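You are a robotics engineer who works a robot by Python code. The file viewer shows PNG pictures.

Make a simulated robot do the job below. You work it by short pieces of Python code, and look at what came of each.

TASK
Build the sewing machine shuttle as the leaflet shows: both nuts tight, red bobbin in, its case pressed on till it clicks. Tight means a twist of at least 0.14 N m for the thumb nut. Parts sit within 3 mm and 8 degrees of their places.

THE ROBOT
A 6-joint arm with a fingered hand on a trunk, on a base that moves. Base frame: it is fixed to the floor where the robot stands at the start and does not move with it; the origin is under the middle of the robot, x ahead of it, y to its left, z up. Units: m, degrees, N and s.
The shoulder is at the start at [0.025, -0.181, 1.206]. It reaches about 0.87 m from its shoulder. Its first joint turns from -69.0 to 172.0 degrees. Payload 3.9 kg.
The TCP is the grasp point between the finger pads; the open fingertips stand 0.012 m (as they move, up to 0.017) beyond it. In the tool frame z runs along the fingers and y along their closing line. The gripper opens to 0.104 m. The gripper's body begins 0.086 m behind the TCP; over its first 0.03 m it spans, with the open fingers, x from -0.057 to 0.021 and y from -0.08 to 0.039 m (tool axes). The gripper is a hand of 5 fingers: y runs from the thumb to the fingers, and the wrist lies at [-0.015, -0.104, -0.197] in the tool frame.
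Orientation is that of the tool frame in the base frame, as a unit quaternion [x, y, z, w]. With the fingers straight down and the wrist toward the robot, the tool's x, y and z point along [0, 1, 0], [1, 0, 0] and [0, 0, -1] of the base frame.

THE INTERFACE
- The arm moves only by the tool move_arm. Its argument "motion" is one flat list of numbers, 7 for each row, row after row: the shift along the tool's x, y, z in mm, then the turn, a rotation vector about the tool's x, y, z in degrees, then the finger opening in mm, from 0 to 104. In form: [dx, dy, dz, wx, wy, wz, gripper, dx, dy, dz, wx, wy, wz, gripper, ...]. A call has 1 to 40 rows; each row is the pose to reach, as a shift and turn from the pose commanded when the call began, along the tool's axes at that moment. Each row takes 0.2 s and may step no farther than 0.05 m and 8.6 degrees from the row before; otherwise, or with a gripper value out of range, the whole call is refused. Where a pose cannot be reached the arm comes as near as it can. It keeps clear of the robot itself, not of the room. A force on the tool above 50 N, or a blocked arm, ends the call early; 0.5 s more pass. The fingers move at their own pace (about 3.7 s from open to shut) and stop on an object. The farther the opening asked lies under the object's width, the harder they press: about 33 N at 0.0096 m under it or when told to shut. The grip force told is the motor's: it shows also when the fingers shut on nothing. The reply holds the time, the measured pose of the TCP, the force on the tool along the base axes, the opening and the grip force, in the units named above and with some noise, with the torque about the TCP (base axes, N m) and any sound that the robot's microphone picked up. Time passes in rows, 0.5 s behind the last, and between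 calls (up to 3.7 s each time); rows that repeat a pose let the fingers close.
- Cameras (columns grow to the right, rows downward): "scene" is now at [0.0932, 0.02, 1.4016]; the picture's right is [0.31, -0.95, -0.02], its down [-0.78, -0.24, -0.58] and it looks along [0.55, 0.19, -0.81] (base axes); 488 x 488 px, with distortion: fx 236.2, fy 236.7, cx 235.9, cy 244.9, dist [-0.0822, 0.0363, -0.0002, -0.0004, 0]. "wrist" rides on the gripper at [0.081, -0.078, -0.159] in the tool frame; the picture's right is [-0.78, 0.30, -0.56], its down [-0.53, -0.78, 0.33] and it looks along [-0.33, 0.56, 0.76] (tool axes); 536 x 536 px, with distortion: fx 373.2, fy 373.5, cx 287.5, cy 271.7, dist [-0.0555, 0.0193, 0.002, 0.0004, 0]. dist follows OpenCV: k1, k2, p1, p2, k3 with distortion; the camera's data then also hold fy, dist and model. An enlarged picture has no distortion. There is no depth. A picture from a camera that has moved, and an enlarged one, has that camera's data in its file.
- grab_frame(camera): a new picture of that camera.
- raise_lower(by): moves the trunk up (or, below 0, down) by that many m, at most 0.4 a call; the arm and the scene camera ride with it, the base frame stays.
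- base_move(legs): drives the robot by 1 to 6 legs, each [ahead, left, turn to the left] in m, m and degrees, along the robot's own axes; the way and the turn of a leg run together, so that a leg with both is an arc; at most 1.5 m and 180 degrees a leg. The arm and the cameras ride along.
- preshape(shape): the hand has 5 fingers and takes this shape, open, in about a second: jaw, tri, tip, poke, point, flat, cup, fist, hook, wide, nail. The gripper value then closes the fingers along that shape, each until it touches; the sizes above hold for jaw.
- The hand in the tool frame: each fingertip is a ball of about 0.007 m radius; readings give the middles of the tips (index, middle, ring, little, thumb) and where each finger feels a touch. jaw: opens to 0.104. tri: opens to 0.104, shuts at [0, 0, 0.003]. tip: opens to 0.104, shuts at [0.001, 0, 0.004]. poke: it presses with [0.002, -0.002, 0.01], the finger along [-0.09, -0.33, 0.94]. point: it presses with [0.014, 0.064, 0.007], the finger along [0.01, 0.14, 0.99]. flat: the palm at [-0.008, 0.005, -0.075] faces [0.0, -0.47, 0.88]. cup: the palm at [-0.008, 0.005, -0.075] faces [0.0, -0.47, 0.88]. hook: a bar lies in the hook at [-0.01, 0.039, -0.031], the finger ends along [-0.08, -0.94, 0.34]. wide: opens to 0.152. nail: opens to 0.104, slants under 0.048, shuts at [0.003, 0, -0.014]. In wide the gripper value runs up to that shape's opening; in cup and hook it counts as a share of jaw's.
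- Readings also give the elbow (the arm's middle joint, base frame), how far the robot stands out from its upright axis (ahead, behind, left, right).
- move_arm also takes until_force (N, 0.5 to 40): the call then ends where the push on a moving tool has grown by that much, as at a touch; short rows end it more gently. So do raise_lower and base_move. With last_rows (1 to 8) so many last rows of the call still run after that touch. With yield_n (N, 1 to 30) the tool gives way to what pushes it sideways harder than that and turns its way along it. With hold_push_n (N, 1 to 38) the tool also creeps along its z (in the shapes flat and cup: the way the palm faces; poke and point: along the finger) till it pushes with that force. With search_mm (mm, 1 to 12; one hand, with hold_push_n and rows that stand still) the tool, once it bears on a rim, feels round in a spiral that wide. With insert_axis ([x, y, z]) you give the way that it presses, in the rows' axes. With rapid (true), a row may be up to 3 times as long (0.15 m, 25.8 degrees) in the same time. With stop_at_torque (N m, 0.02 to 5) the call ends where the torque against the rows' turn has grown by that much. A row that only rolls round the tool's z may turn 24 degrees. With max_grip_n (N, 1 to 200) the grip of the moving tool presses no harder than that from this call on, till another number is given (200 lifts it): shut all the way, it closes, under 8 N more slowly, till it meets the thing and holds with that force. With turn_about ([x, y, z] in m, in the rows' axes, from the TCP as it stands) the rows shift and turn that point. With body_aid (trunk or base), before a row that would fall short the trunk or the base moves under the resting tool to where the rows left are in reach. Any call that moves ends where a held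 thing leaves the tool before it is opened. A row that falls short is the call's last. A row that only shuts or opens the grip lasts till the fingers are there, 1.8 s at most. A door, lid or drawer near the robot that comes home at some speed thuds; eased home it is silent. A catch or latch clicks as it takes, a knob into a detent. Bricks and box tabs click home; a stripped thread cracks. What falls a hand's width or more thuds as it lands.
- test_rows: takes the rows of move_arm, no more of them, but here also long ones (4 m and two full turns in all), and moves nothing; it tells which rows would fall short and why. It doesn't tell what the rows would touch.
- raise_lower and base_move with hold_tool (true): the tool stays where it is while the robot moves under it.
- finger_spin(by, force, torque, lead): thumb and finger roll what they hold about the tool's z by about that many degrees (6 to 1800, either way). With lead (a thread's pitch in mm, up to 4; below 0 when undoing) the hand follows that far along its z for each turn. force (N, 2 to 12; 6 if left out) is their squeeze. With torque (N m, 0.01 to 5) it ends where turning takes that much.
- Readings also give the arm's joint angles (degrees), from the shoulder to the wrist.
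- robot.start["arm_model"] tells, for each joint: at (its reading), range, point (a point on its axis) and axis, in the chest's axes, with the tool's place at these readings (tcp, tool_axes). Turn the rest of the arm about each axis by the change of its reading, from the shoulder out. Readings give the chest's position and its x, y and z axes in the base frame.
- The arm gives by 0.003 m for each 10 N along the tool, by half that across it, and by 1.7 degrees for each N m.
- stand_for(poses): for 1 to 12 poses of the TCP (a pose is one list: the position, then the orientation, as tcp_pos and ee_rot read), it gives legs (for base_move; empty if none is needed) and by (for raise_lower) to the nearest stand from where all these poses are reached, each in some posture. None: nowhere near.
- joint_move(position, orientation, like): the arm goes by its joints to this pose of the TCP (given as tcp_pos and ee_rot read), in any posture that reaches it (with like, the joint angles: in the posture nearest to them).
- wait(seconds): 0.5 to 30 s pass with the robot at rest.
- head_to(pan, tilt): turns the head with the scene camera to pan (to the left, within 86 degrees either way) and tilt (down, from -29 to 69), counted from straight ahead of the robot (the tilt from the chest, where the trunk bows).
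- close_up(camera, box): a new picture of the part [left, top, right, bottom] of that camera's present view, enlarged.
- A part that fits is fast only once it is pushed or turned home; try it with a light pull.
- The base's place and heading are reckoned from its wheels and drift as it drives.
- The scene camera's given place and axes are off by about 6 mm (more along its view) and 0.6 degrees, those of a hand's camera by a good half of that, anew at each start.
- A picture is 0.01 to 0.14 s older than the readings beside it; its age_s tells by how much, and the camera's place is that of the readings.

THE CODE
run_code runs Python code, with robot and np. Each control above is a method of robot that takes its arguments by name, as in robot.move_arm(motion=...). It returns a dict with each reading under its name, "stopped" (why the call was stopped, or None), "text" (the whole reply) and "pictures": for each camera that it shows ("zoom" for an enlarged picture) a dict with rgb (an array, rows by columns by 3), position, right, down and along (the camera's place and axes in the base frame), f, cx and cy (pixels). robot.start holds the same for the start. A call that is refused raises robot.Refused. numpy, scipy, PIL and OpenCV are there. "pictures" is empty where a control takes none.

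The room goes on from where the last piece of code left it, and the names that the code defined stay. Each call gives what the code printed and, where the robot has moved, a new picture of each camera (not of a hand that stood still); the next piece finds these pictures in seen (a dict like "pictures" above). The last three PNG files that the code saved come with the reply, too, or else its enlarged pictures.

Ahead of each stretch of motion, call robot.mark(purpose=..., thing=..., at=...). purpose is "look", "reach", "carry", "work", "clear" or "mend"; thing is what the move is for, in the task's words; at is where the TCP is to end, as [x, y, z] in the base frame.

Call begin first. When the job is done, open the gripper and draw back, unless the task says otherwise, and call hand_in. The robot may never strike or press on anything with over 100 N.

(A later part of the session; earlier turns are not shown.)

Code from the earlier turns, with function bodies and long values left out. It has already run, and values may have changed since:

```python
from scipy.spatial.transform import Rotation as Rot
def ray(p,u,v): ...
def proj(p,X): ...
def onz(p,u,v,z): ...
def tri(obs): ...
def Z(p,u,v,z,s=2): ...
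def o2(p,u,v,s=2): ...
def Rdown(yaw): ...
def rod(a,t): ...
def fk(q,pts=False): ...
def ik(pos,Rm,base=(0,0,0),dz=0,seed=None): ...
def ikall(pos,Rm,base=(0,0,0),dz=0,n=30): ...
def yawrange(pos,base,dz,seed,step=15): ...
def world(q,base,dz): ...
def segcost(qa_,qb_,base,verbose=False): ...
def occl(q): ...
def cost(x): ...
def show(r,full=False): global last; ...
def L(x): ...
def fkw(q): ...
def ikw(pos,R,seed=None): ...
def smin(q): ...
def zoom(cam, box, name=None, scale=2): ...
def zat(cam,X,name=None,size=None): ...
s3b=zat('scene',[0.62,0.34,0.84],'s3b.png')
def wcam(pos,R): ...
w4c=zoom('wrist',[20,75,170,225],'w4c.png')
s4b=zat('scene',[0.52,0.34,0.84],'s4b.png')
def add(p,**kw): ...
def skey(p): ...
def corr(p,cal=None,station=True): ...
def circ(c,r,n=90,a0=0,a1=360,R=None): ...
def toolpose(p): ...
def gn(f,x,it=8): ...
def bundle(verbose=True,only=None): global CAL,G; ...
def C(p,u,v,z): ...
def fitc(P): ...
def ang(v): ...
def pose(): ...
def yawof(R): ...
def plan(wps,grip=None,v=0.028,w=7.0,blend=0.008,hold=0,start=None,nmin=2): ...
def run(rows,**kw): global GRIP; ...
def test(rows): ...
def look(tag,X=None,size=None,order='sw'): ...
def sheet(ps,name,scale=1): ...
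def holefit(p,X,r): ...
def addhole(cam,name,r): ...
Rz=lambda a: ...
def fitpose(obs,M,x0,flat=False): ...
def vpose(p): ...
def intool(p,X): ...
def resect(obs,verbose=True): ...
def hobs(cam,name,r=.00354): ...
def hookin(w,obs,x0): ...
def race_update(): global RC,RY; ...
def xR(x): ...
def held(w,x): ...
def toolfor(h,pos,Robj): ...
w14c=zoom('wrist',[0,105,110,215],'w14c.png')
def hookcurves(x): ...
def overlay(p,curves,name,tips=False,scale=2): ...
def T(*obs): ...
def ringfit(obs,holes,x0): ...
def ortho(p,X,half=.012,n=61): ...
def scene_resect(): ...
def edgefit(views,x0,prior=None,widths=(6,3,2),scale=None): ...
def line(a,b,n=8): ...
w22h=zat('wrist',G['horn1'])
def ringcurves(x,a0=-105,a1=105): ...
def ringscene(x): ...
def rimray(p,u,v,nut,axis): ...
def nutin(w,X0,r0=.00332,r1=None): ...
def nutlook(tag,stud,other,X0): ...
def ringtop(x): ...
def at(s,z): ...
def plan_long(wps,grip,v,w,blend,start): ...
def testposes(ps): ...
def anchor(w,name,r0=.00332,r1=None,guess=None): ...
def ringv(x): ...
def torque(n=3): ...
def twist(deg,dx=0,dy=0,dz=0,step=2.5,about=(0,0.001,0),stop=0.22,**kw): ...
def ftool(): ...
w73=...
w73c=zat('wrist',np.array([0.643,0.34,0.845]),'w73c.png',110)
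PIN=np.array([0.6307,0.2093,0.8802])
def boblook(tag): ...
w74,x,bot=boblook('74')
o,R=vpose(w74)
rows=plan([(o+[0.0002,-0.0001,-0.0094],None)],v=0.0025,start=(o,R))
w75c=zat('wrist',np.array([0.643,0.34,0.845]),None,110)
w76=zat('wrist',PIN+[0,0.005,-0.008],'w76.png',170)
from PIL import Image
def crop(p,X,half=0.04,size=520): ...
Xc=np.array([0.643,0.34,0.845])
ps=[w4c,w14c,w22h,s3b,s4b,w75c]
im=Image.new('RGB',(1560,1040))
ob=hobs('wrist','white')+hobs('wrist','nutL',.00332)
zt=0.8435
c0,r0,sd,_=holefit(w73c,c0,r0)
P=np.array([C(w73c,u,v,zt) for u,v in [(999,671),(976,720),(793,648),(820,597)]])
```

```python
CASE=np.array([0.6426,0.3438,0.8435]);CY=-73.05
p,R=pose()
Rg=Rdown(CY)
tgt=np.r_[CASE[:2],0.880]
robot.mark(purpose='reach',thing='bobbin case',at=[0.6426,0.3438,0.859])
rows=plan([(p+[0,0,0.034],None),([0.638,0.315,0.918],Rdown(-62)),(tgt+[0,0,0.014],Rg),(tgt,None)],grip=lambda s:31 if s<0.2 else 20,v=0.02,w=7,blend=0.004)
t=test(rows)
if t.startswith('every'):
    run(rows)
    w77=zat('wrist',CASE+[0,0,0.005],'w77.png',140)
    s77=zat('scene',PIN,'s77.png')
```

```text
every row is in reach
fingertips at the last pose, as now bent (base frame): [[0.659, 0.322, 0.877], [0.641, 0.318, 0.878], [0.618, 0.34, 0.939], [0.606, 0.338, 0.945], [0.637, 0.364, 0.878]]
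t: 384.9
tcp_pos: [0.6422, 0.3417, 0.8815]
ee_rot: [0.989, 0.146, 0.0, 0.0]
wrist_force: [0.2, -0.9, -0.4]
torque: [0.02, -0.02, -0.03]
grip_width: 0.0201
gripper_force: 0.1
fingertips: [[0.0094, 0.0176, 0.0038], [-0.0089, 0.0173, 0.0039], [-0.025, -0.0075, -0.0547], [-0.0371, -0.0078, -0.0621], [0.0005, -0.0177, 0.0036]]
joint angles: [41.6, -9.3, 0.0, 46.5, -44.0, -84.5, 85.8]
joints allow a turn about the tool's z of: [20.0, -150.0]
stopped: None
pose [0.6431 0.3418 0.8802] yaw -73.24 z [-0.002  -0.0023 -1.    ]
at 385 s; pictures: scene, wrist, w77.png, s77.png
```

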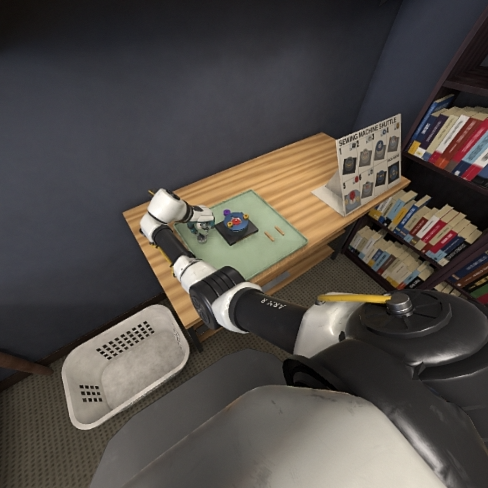

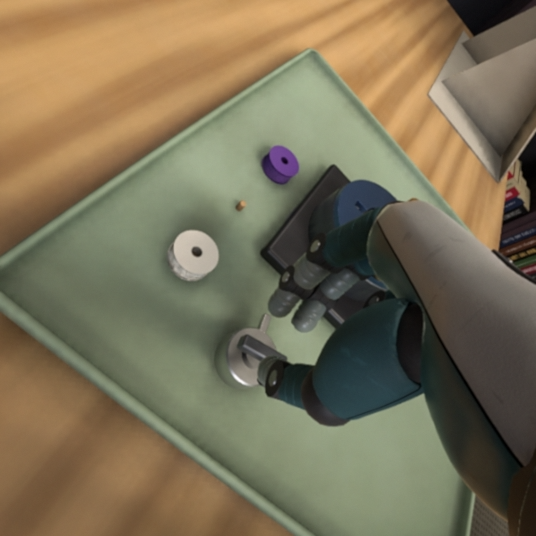

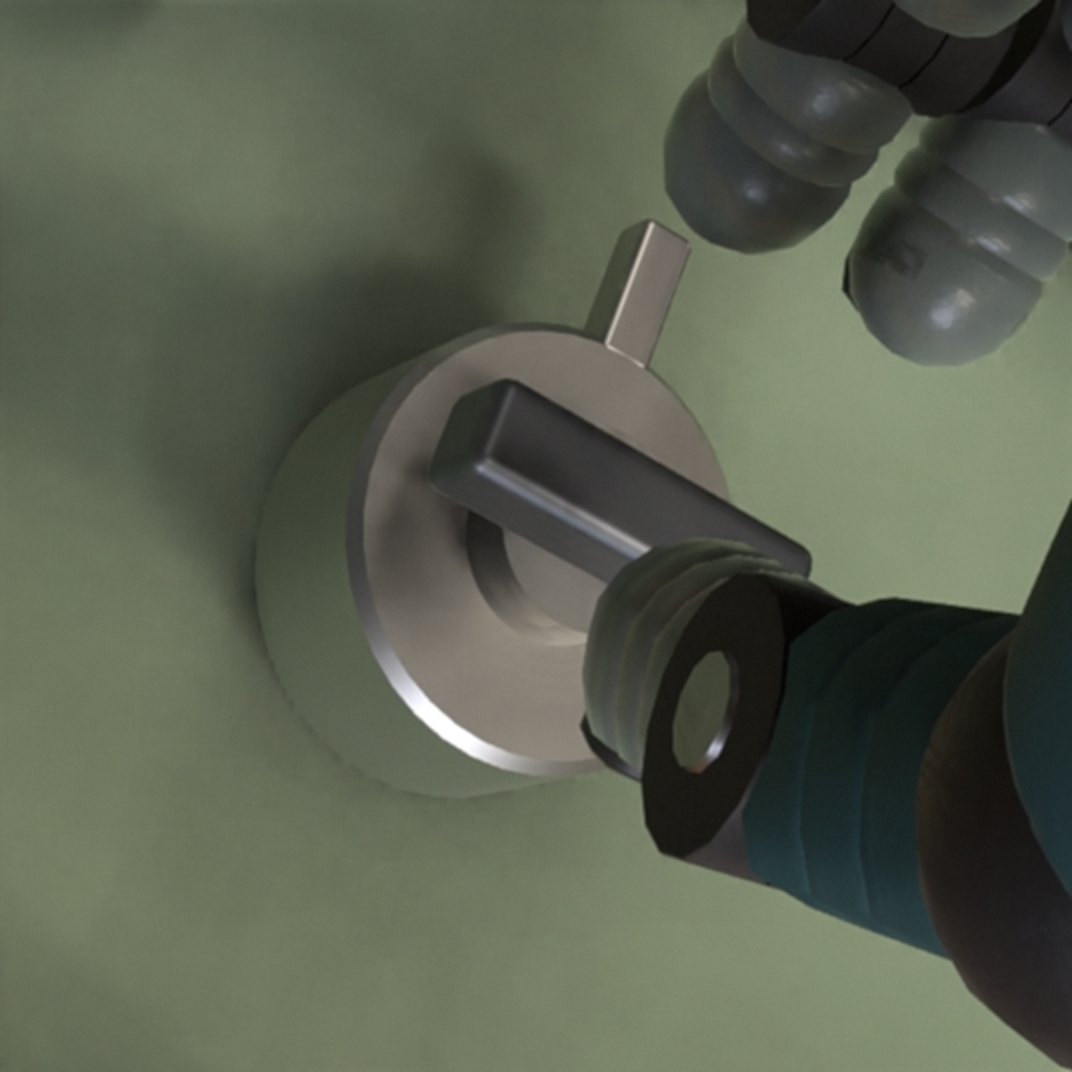

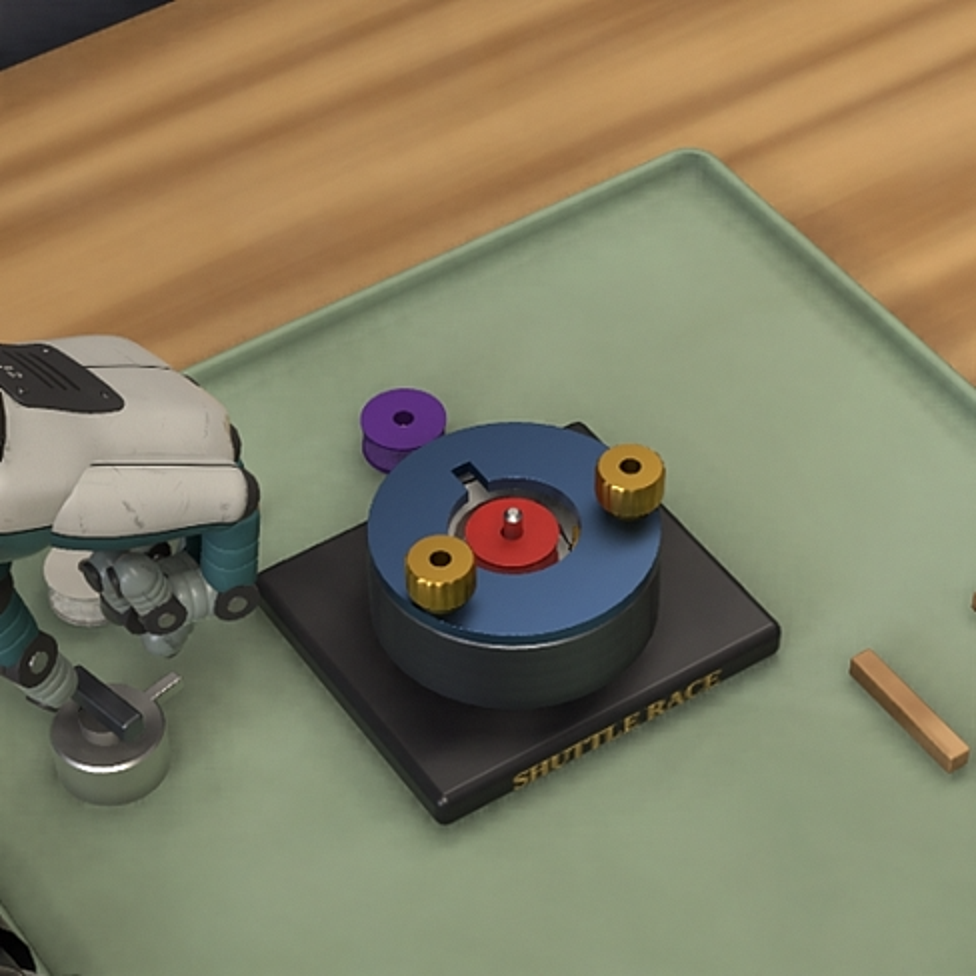

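```python
ob=hobs('wrist','white')+hobs('wrist','purple');resect(ob)
# model frame: origin centre of the flat top, +x along horn
def casecurves(p,x,q,parts='fobht',vis=None):
    rf,ro,H,rb,hb_,ht,tl,tw,hl,hw,tb=q
    R=xR(x);c=x[:3];cam=R.inv().apply(np.array(corr(p)['position'])-c);a=ang(cam)
    W=lambda P:c+R.apply(P)
    ln=lambda A,B,n=12:W(np.linspace(A,B,n))
    cv=[]
    if 'f' in parts: cv.append(W(circ([0,0,0],rf,50,*vis['f'])))
    if 'o' in parts: cv+= [W(circ([0,0,rf-ro],ro,30,*vis['o'])),W(circ([0,0,-H],ro,20,*vis['B']))]
    if 'b' in parts: cv+= [W(circ([0,0,hb_],rb,14,*vis['b'])),W(circ([0,0,0],rb,14,*vis['b']))]
    if 'h' in parts:
        s=-np.sign(cam[1]);cv+=[ln([.019,s*hw,0],[hl-.001,s*hw,0]),ln([hl,-hw*.7,0],[hl,hw*.7,0],6)]
    if 't' in parts:
        e=0.0003;sx=np.sign(cam[0]);sy=np.sign(cam[1])
        cv+=[ln([-sx*(tw-e),-tl*.85,ht-e],[-sx*(tw-e),tl*.85,ht-e],20),ln([sx*(tw-e),sy*tl*.1,tb+e],[sx*(tw-e),sy*tl*.85,tb+e],10),
             ln([-tw*.6,sy*(tl-e),tb+e],[tw*.6,sy*(tl-e),tb+e],8),ln([-sx*tw*.7,-sy*(tl-e),ht-e],[-sx*tw*vis['te'],-sy*(tl-e),ht-e],6),
             ln([-sx*(tw-e),sy*(tl-e),tb+.002],[-sx*(tw-e),sy*(tl-e),ht-.002],6)]
    return cv
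v77=dict(f=(12,170),o=(70,180),B=(70,170),b=(110,170),te=.4)
v73=dict(f=(-170,-15),o=(-140,-15),B=(-130,-20),b=(-55,-5),te=-.7)
q0=np.array([.0164,.0175,.0166,.0081,.006,.0148,.0143,.0039,.0292,.0021,.006]);x0=np.r_[CASE,0,0,CY]
print(ang(xR(x0).inv().apply(np.array(w77['position'])-CASE)),ang(xR(x0).inv().apply(np.array(w73c['position'])-CASE)))
overlay(w77,casecurves(w77,x0,q0,vis=v77),'a.png');overlay(w73c,casecurves(w73c,x0,q0,vis=v73),'b.png')
```

```text
resect [-0.86 -0.8   0.09 -0.1  -0.27  0.43] res [-0.2 -0.3  0.1  0.3]
132.94160405347148 -73.79803151103572
at 385 s; pictures: a.png, b.png
```

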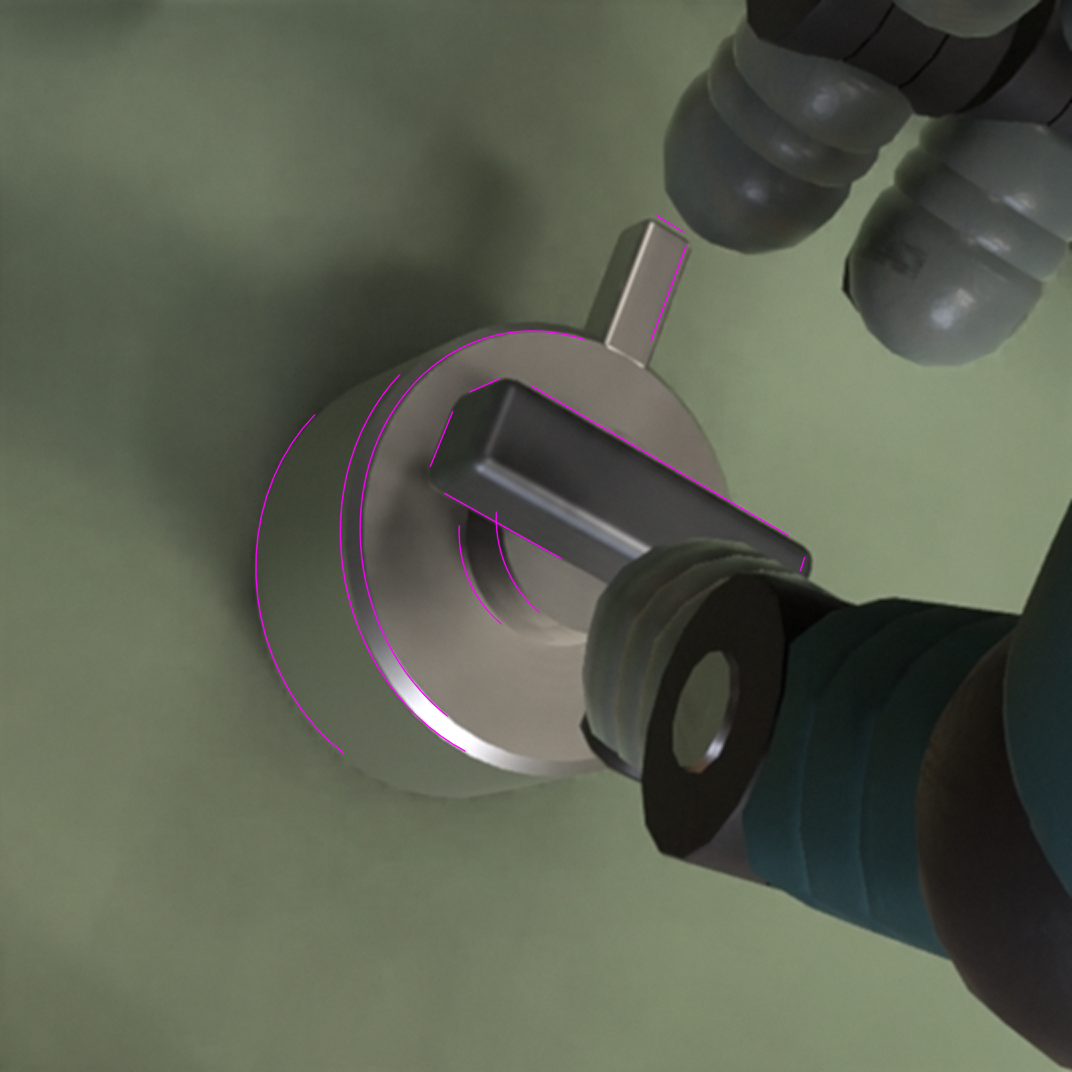

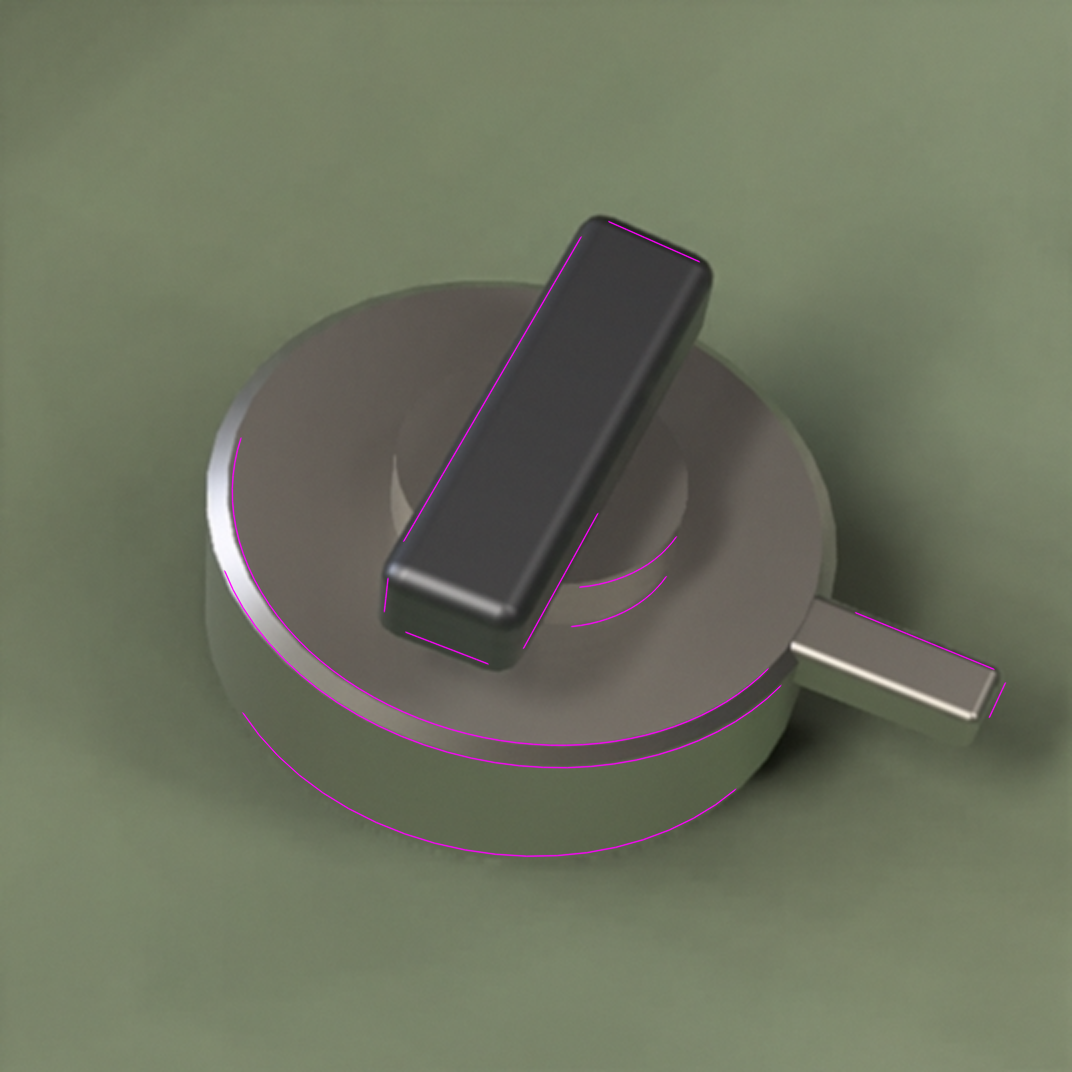

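```python
def unpack(z,k): return np.r_[z[:3]+(z[4:7] if k else 0),0,0,z[3]],z[7:]
z=edgefit([(w77,lambda z:casecurves(w77,*unpack(z,0),vis=v77)),(w73c,lambda z:casecurves(w73c,*unpack(z,1),vis=v73))],np.r_[CASE,CY,0,0,0,q0],prior=lambda z:z[4:7]/0.0005,widths=(5,3,2,2),scale=[.001]*3+[1]+[.001]*14)
xc,Q=unpack(z,0);print(Q*1000)
overlay(w77,casecurves(w77,xc,Q,vis=v77),'a.png')
o,R=vpose(w77);print(o,intool(w77,xc[:3]+[0,0,Q[5]])*1000,yawof(R))
```

```text
edgefit [  0.6425   0.3443   0.845  -73.3111   0.0001  -0.0004  -0.0013   0.0165   0.0176   0.0173   0.008    0.006    0.0133   0.0152   0.0043   0.0285   0.002
   0.0069] n 342 med 0.19
[16.5375 17.5536 17.3415  8.0027  5.9867 13.2944 15.2209  4.3088 28.537   1.9848  6.8968]
[0.6443 0.3418 0.8799] [-0.9981 -3.0215 21.6388] -73.26546504818987
at 385 s; pictures: a.png
```

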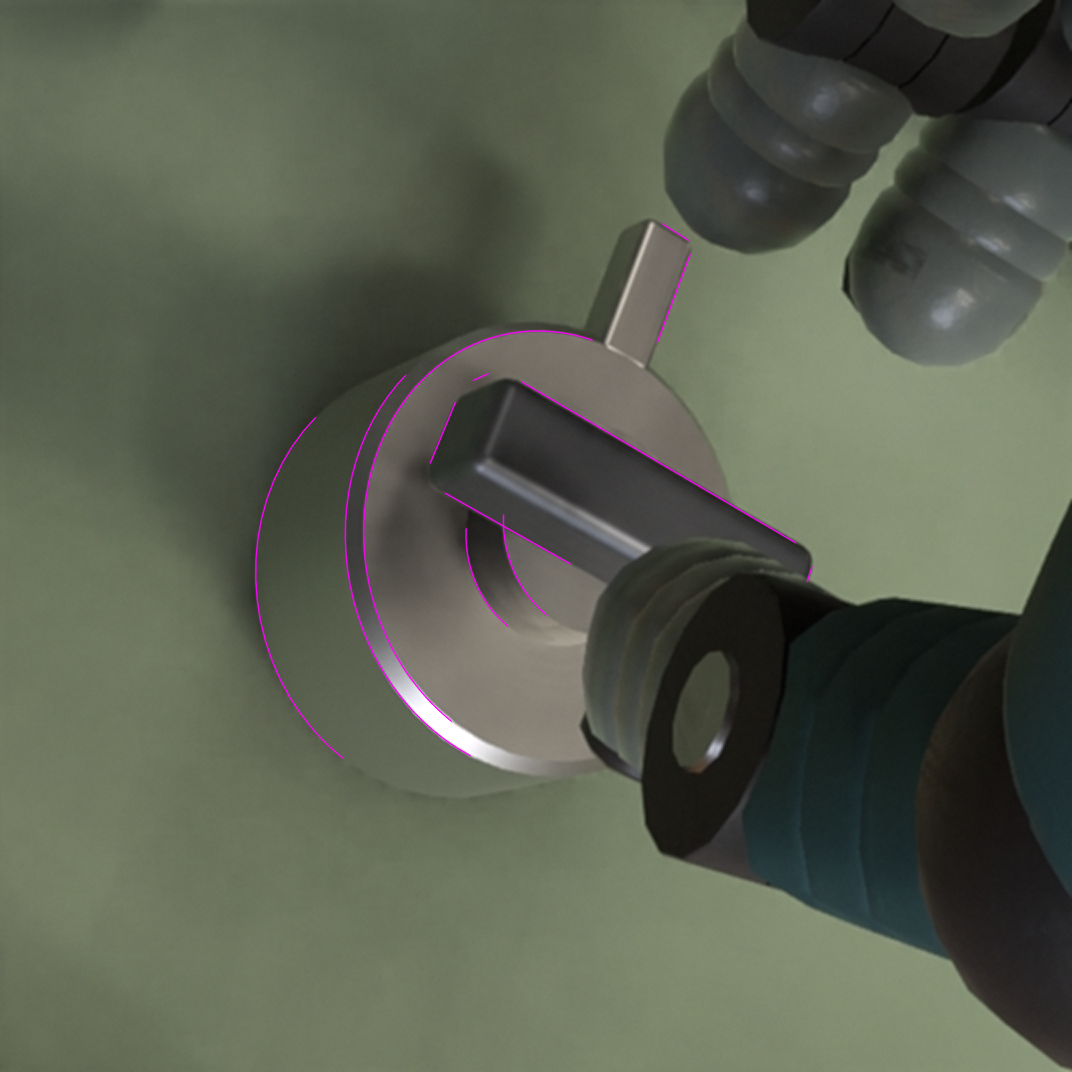

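```python
z0=z.copy();z0[7+5]=.0143;z0[7+6]=.0146;z0[7+7]=.0039;z0[7+10]=.006
z=edgefit([(w77,lambda z:casecurves(w77,*unpack(z,0),vis=v77)),(w73c,lambda z:casecurves(w73c,*unpack(z,1),vis=v73))],z0,prior=lambda z:np.r_[z[4:7]/0.0005],widths=(6,3,2,2),scale=[.001]*3+[1]+[.001]*14)
xc,Q=unpack(z,0);print(Q*1000)
overlay(w77,casecurves(w77,xc,Q,vis=v77),'a.png');overlay(w73c,casecurves(w73c,*unpack(z,1),vis=v73),'b.png')
o,R=vpose(w77);print(o,intool(w77,xc[:3]+[0,0,Q[5]])*1000,yawof(R))
```

```text
edgefit [  0.6425   0.3443   0.8449 -73.3166   0.0001  -0.0004  -0.0012   0.0165   0.0176   0.0173   0.008    0.006    0.0133   0.0152   0.0043   0.0285   0.002
   0.0069] n 342 med 0.18
[16.539  17.5555 17.3438  8.0025  5.9939 13.3176 15.2175  4.305  28.5368  1.9851  6.8851]
[0.6443 0.3418 0.8799] [-1.0091 -3.0099 21.6441] -73.26546504818987
at 385 s; pictures: a.png, b.png
```

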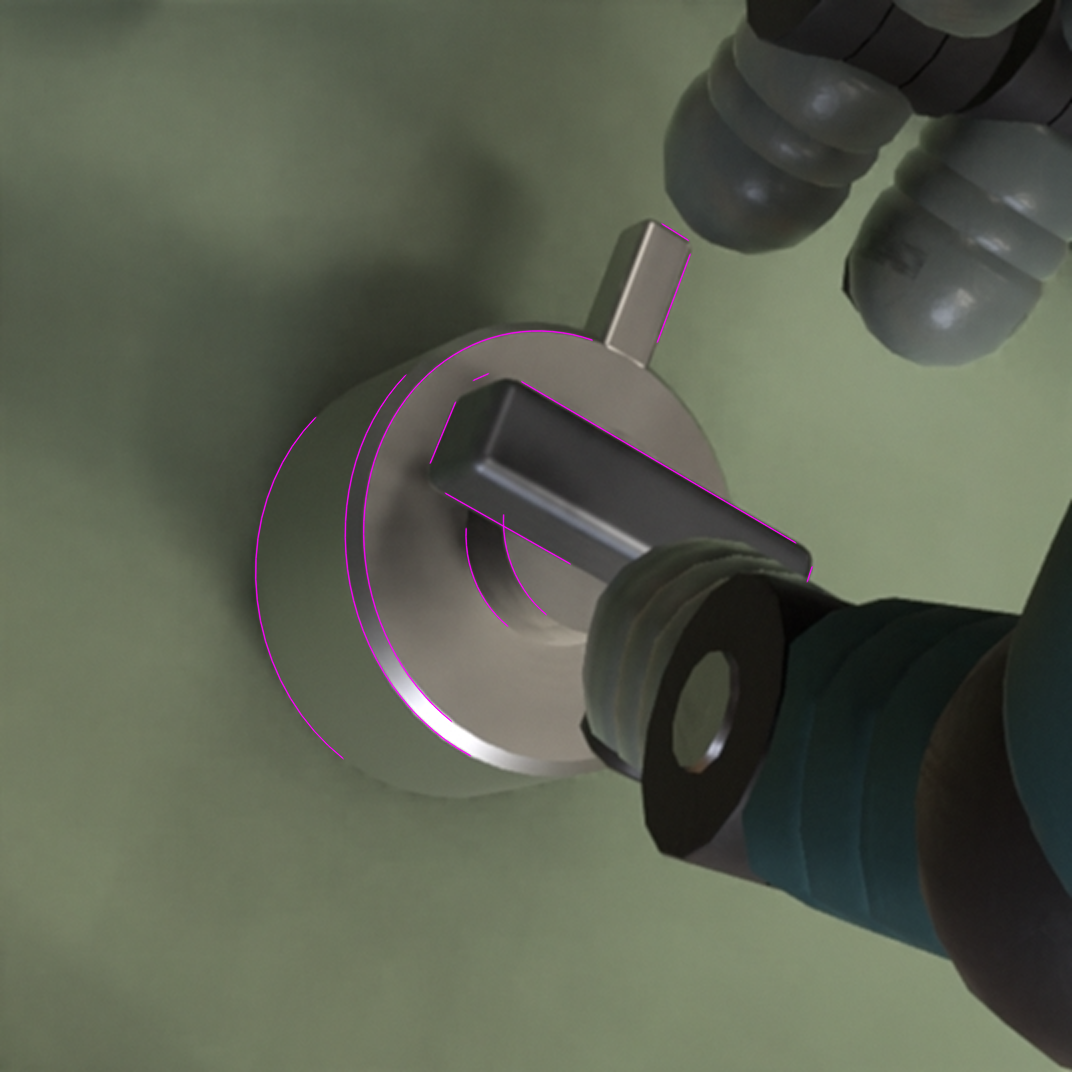

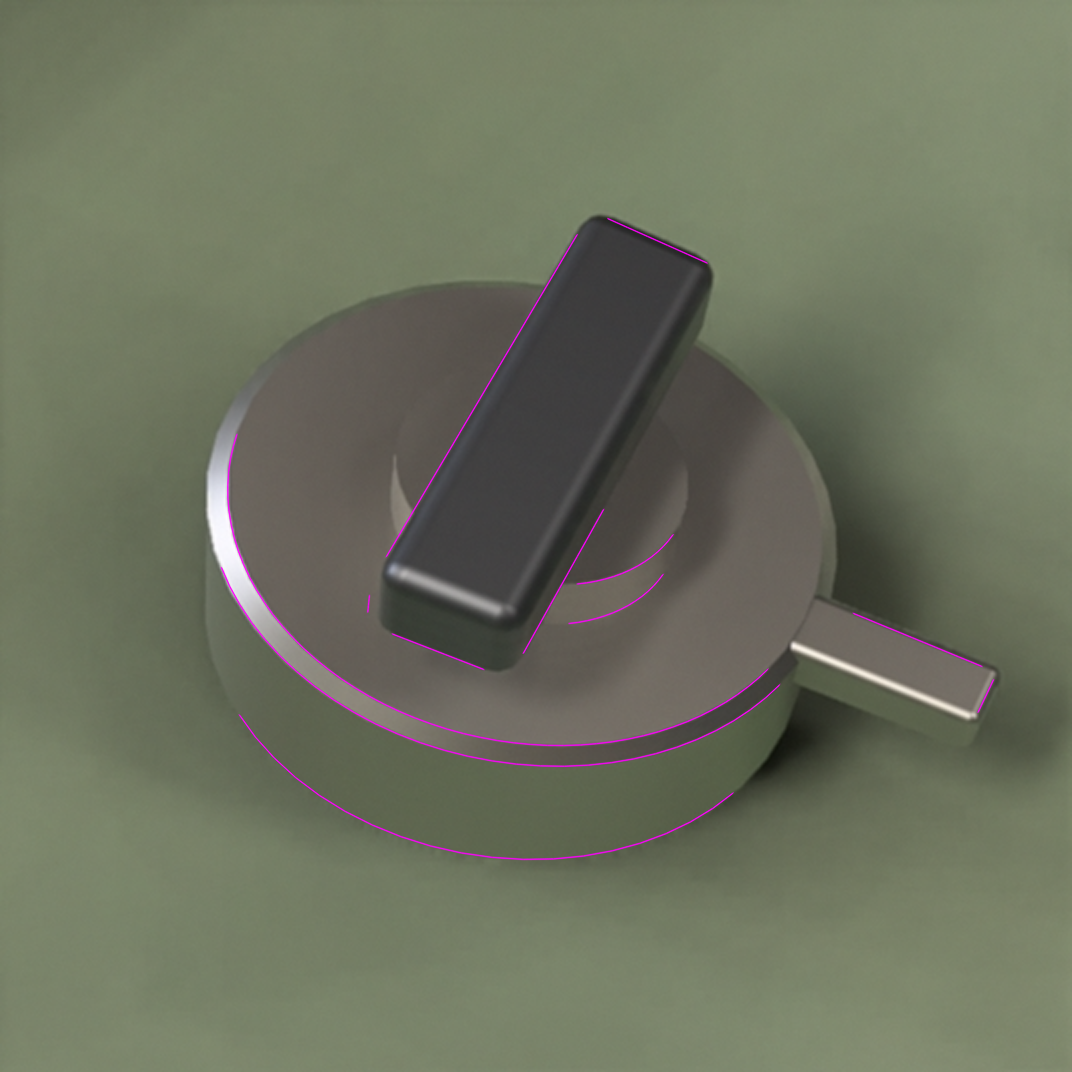

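```python
Q[5]=.0143;Q[6]=.0146;Q[7]=.00385;Q[10]=.0059
rows=[[-1.0*a,-3.3*a,17.5*b,0,0,0,18] for a,b in [(0.5,0.15),(0.9,0.42),(1,0.7),(1,0.9),(1,1)]]
run(rows,until_force=3)
vh=dict(f=(25,165),o=(70,175),B=(75,170),b=(115,150),te=.4)
def caselook(tag,x0,parts='fobt',vis=vh,flat=False,size=150):
    w=zat('wrist',x0[:3],f'w{tag}.png',size)
    def fn(x):
        cv=casecurves(w,x,Q,parts,vis)
        return cv[:-2]+cv[-1:] if 't' in parts else cv
    x=edgefit([(w,fn)],x0,prior=lambda x:np.r_[(x[3:5]-(0 if flat else x0[3:5]))/(0.05 if flat else 3)],widths=(12,8,4,2,2))
    o,R=vpose(w);Rc=R.inv()*xR(x)
    print('case top in tool',intool(w,x[:3])*1000,'down axis',Rc.apply([0,0,-1]),'horn',Rc.apply([1,0,0]))
    overlay(w,fn(x)+casecurves(w,x,Q,'h',vis),f'w{tag}.png');return w,x
w=zat('wrist',CASE);ob=hobs('wrist','white')+hobs('wrist','purple');resect(ob)
w78,x=caselook('78',xc,flat=True)
```

```text
t: 386.6
tcp_pos: [0.642, 0.3443, 0.8628]
ee_rot: [0.989, 0.146, 0.0, 0.0]
wrist_force: [-0.5, 0.5, -0.3]
torque: [-0.01, 0.02, -0.01]
grip_width: 0.0177
gripper_force: 0.0
fingertips: [[0.0095, 0.0153, 0.0036], [-0.0091, 0.0156, 0.0042], [-0.025, -0.0075, -0.0547], [-0.0364, -0.0077, -0.0616], [-0.0002, -0.0168, 0.0031]]
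joint angles: [41.2, -9.4, 0.0, 43.9, -44.3, -82.3, 87.9]
joints allow a turn about the tool's z of: [20.0, -150.0]
stopped: None
pose [0.6409 0.3453 0.8616] yaw -73.28 z [-0.0025  0.0003 -1.    ]
resect [-0.09 -1.21 -0.46  0.63  0.02  0.07] res [-0.1 -0.   0.1 -0.1]
edgefit [  0.6424   0.3441   0.8444   0.0051   0.0056 -72.8623] n 144 med 0.2
case top in tool [ 0.1906  0.7517 17.9454] down axis [ 0.0019 -0.      1.    ] horn [0.0068 1.     0.    ]
at 387 s; pictures: scene, wrist, w78.png
```

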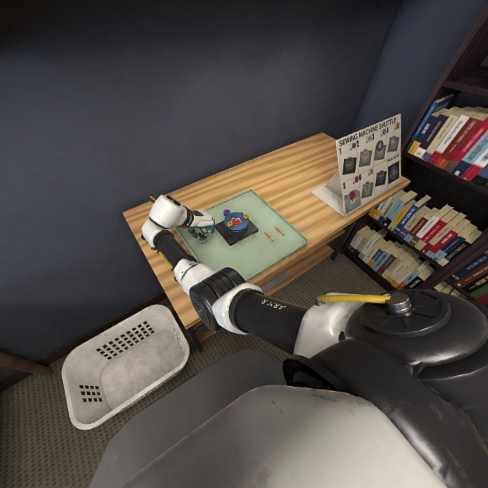

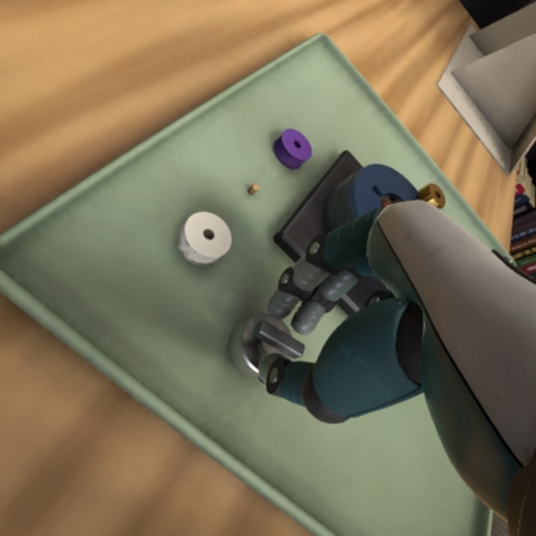

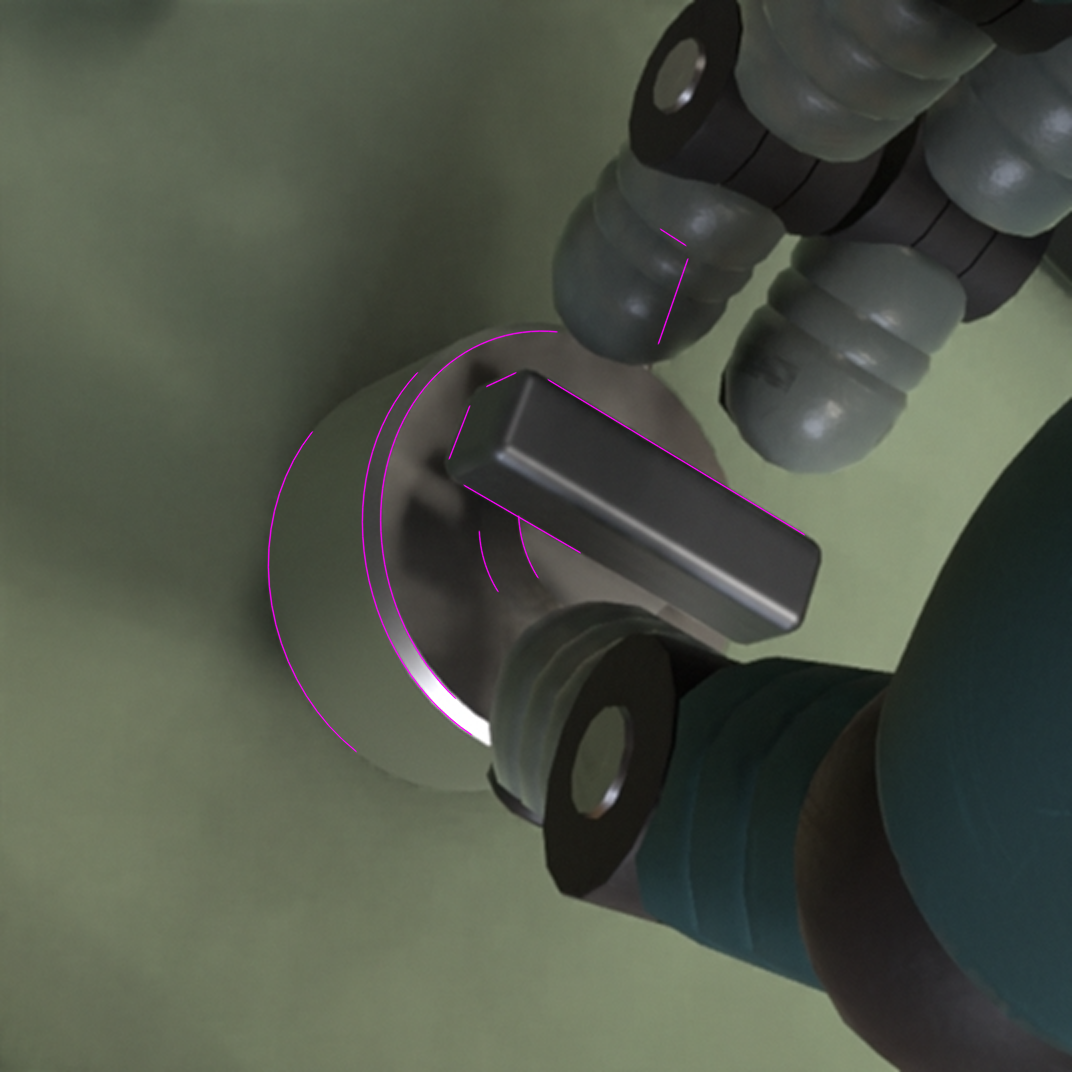

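```python
run([[0.1,0.3,1.6,0,0,0,18],[0.2,0.5,2.8,0,0,0,15]]+[[0.2,0.5,2.8,0,0,0,0]]*4,max_grip_n=7)
w=zat('wrist',CASE);ob=hobs('wrist','white')+hobs('wrist','purple');resect(ob)
vh=dict(f=(50,150),o=(70,155),B=(75,165),b=(115,135),te=.4)
w79,x=caselook('79',x,vis=vh)
```

```text
t: 388.7
tcp_pos: [0.6423, 0.3442, 0.8605]
ee_rot: [0.989, 0.146, 0.0, 0.0]
wrist_force: [-0.1, 0.2, 0.7]
mean force: [-0.03, 0.09, 0.05]
torque: [0.03, -0.01, 0.01]
grip_width: 0.0062
gripper_force: 7.1
fingertips: [[0.0092, 0.0084, 0.0037], [-0.0087, 0.0095, 0.0025], [-0.0241, -0.0076, -0.0635], [-0.0358, -0.0067, -0.0678], [-0.0006, -0.0111, 0.0024]]
touch: [[0.0085, 0.0031, 0.0038], [-0.0072, 0.0035, 0.0025], -, -, [0.0, -0.0057, 0.0042]]
joint angles: [41.3, -9.2, 0.0, 43.1, -44.3, -81.8, 88.4]
joints allow a turn about the tool's z of: [20.0, -150.0]
stopped: None
pose [0.6407 0.3446 0.8592] yaw -73.23 z [-0.0004 -0.0016 -1.    ]
resect [-0.69 -1.48  0.32  0.01 -0.27  0.43] res [-0.1 -0.4  0.1  0.4]
edgefit [  0.6421   0.3446   0.8441  -0.0187  -0.1129 -72.4318] n 134 med 0.19
case top in tool [ 0.0728 -0.6992 14.8782] down axis [ 0.0019 -0.0006  1.    ] horn [0.0144 0.9999 0.0006]
at 389 s; pictures: scene, wrist, w79.png
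```

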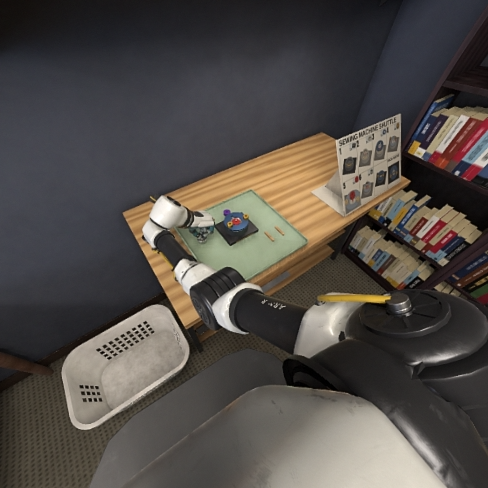

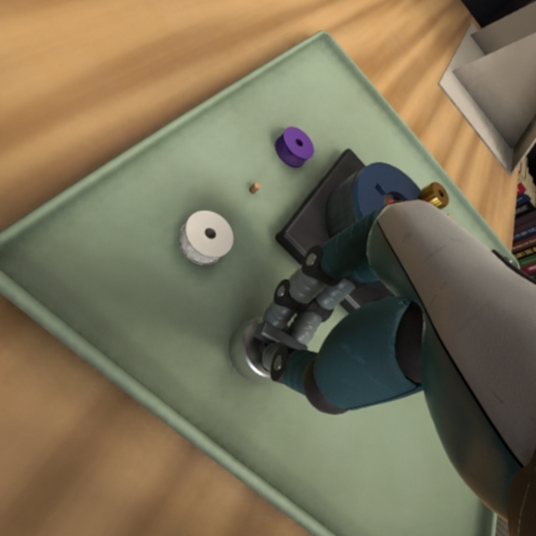

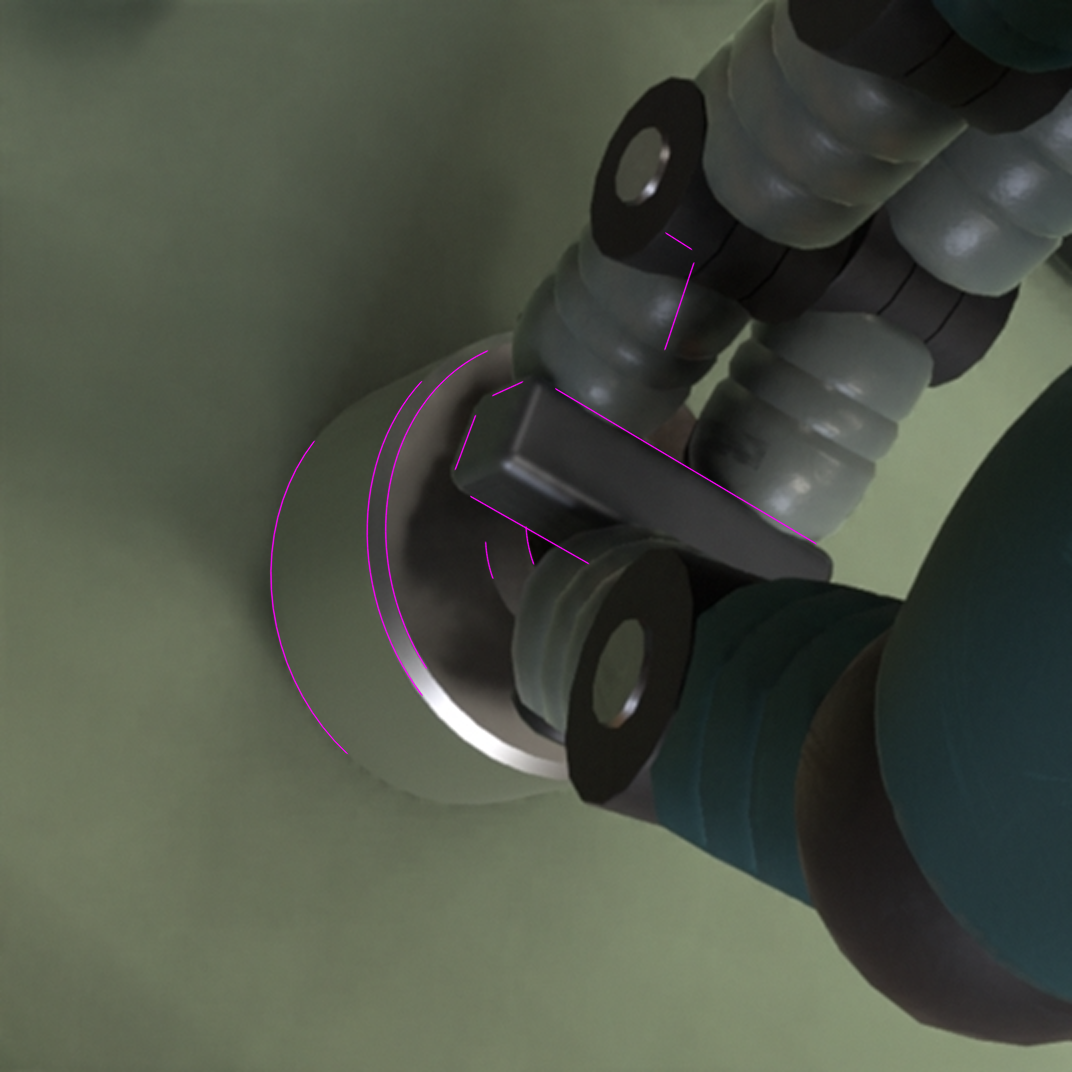

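```python
robot.mark(purpose='carry',thing='bobbin case',at=[0.631,0.2095,0.893])
h=held(w79,x)
run([[0,0,-2,0,0,0,0],[0,0,-7,0,0,0,0],[0,0,-14,0,0,0,0]],max_grip_n=9)
def xfrom(w,h):
    o,R=vpose(w);Rc=R*h[1];zc=Rc.apply([0,0,1]);ax=np.cross([0,0,1],zc);tl=Rot.from_rotvec(ax)
    return np.r_[o+R.apply(h[0]),np.degrees(ax[:2]),ang((tl.inv()*Rc).apply([1,0,0]))]
vh=dict(f=(50,185),o=(70,185),B=(75,185),b=(115,135),te=.4)
w=zat('wrist',pose()[0])
w80,x=caselook('80',xfrom(w,h),parts='fot',vis=vh)
```

```text
t: 389.8
tcp_pos: [0.6419, 0.3436, 0.8738]
ee_rot: [0.989, 0.146, 0.0, 0.0]
wrist_force: [0.6, -0.5, 0.0]
torque: [0.04, 0.03, -0.03]
grip_width: 0.0055
gripper_force: 9.2
fingertips: [[0.0092, 0.0084, 0.0037], [-0.0093, 0.0081, 0.0039], [-0.0248, -0.0055, -0.065], [-0.0368, -0.0057, -0.0713], [0.0002, -0.011, 0.0023]]
touch: [[0.0086, 0.003, 0.0036], [-0.009, 0.0033, 0.004], -, -, [0.0007, -0.0048, 0.003]]
joint angles: [41.1, -9.4, 0.0, 46.0, -44.1, -83.8, 86.4]
joints allow a turn about the tool's z of: [20.0, -150.0]
stopped: None
pose [0.6427 0.3446 0.872 ] yaw -73.15 z [-0.0008 -0.0009 -1.    ]
edgefit [  0.6421   0.3453   0.8566   0.509    0.2078 -72.1981] n 104 med 0.18
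case top in tool [-0.3109 -0.8173 15.4261] down axis [ 0.0002 -0.0102  0.9999] horn [0.0167 0.9998 0.0102]
at 390 s; pictures: scene, wrist, w80.png
```

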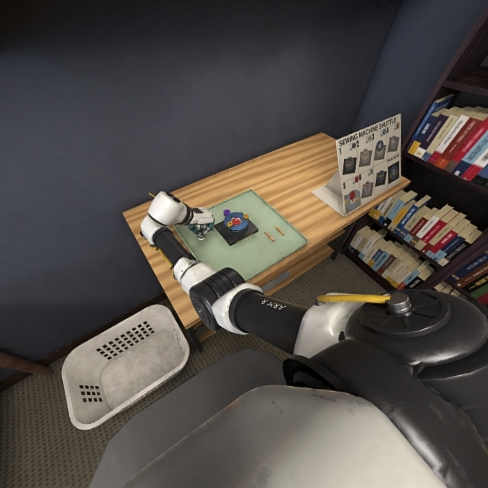

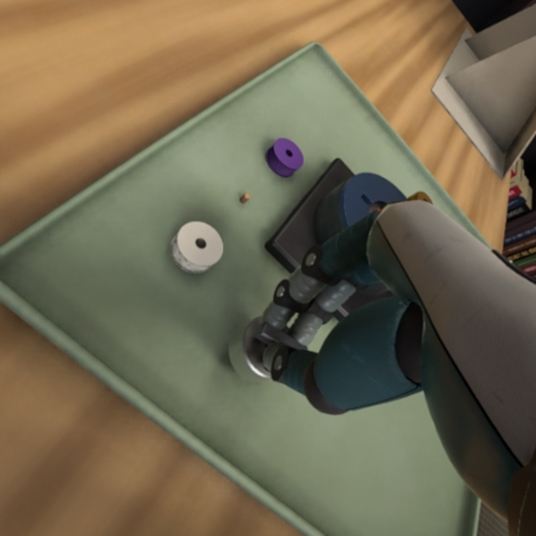

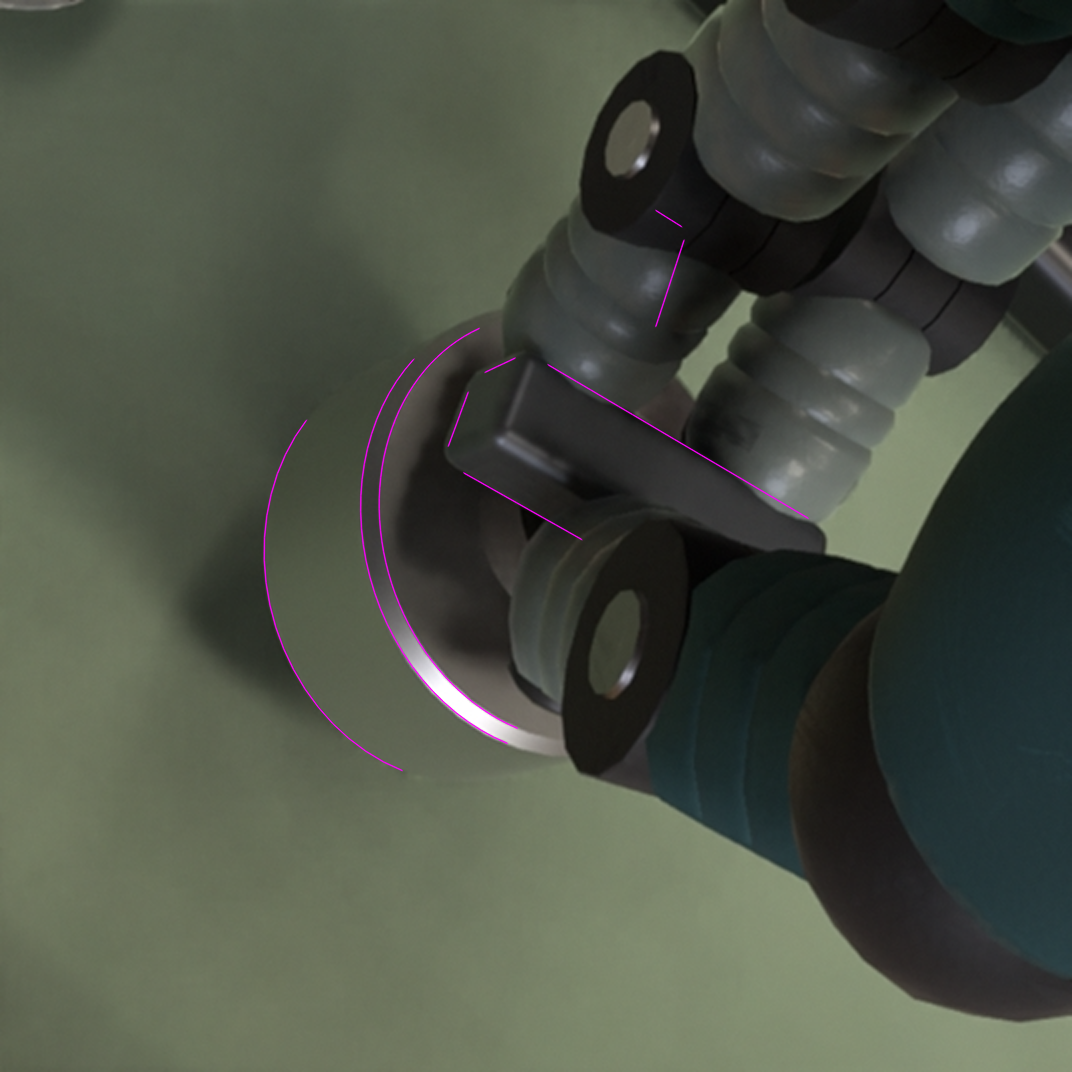

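```python
h=held(w80,x)
ob=hobs('wrist','white')+hobs('wrist','purple');resect(ob)
wN=zat('wrist',np.array([0.655,0.211,0.8744]),'wN.png')
PIN=np.array([0.6301,0.2094,0.8802])
Rr=Rz(4)
for u,v in [(508,305),(466,392)]: print('w73',Rr.inv().apply(C(w73,u,v,0.8744)-PIN)*1000)
for u,v in [(451,468),(468,461),(484,481),(463,490),(513,514)]: print('s77',Rr.inv().apply(C(s77,u,v,0.8744 if u<500 else 0.8802)-PIN)*1000)
print(holefit(s77,np.r_[0.6295,0.2094,0.8744],.02055)[:3])
```

```text
resect [ 1.05 -0.74  0.1   0.05  0.6   0.47] res [-0.1 -0.2  0.2  0.2]
w73 [30.3507  3.5873 -5.8   ]
w73 [19.1769  3.8156 -5.8   ]
s77 [30.8024  3.288  -5.8   ]
s77 [30.4873 -2.8259 -5.8   ]
s77 [20.333  -2.2847 -5.8   ]
s77 [20.6167  5.2983 -5.8   ]
s77 [-1.3188  0.9707  0.    ]
(array([0.6291, 0.209 , 0.8744]), np.float64(0.020016621011967002), np.float64(0.4113662064920763))
at 390 s; pictures: wN.png
```

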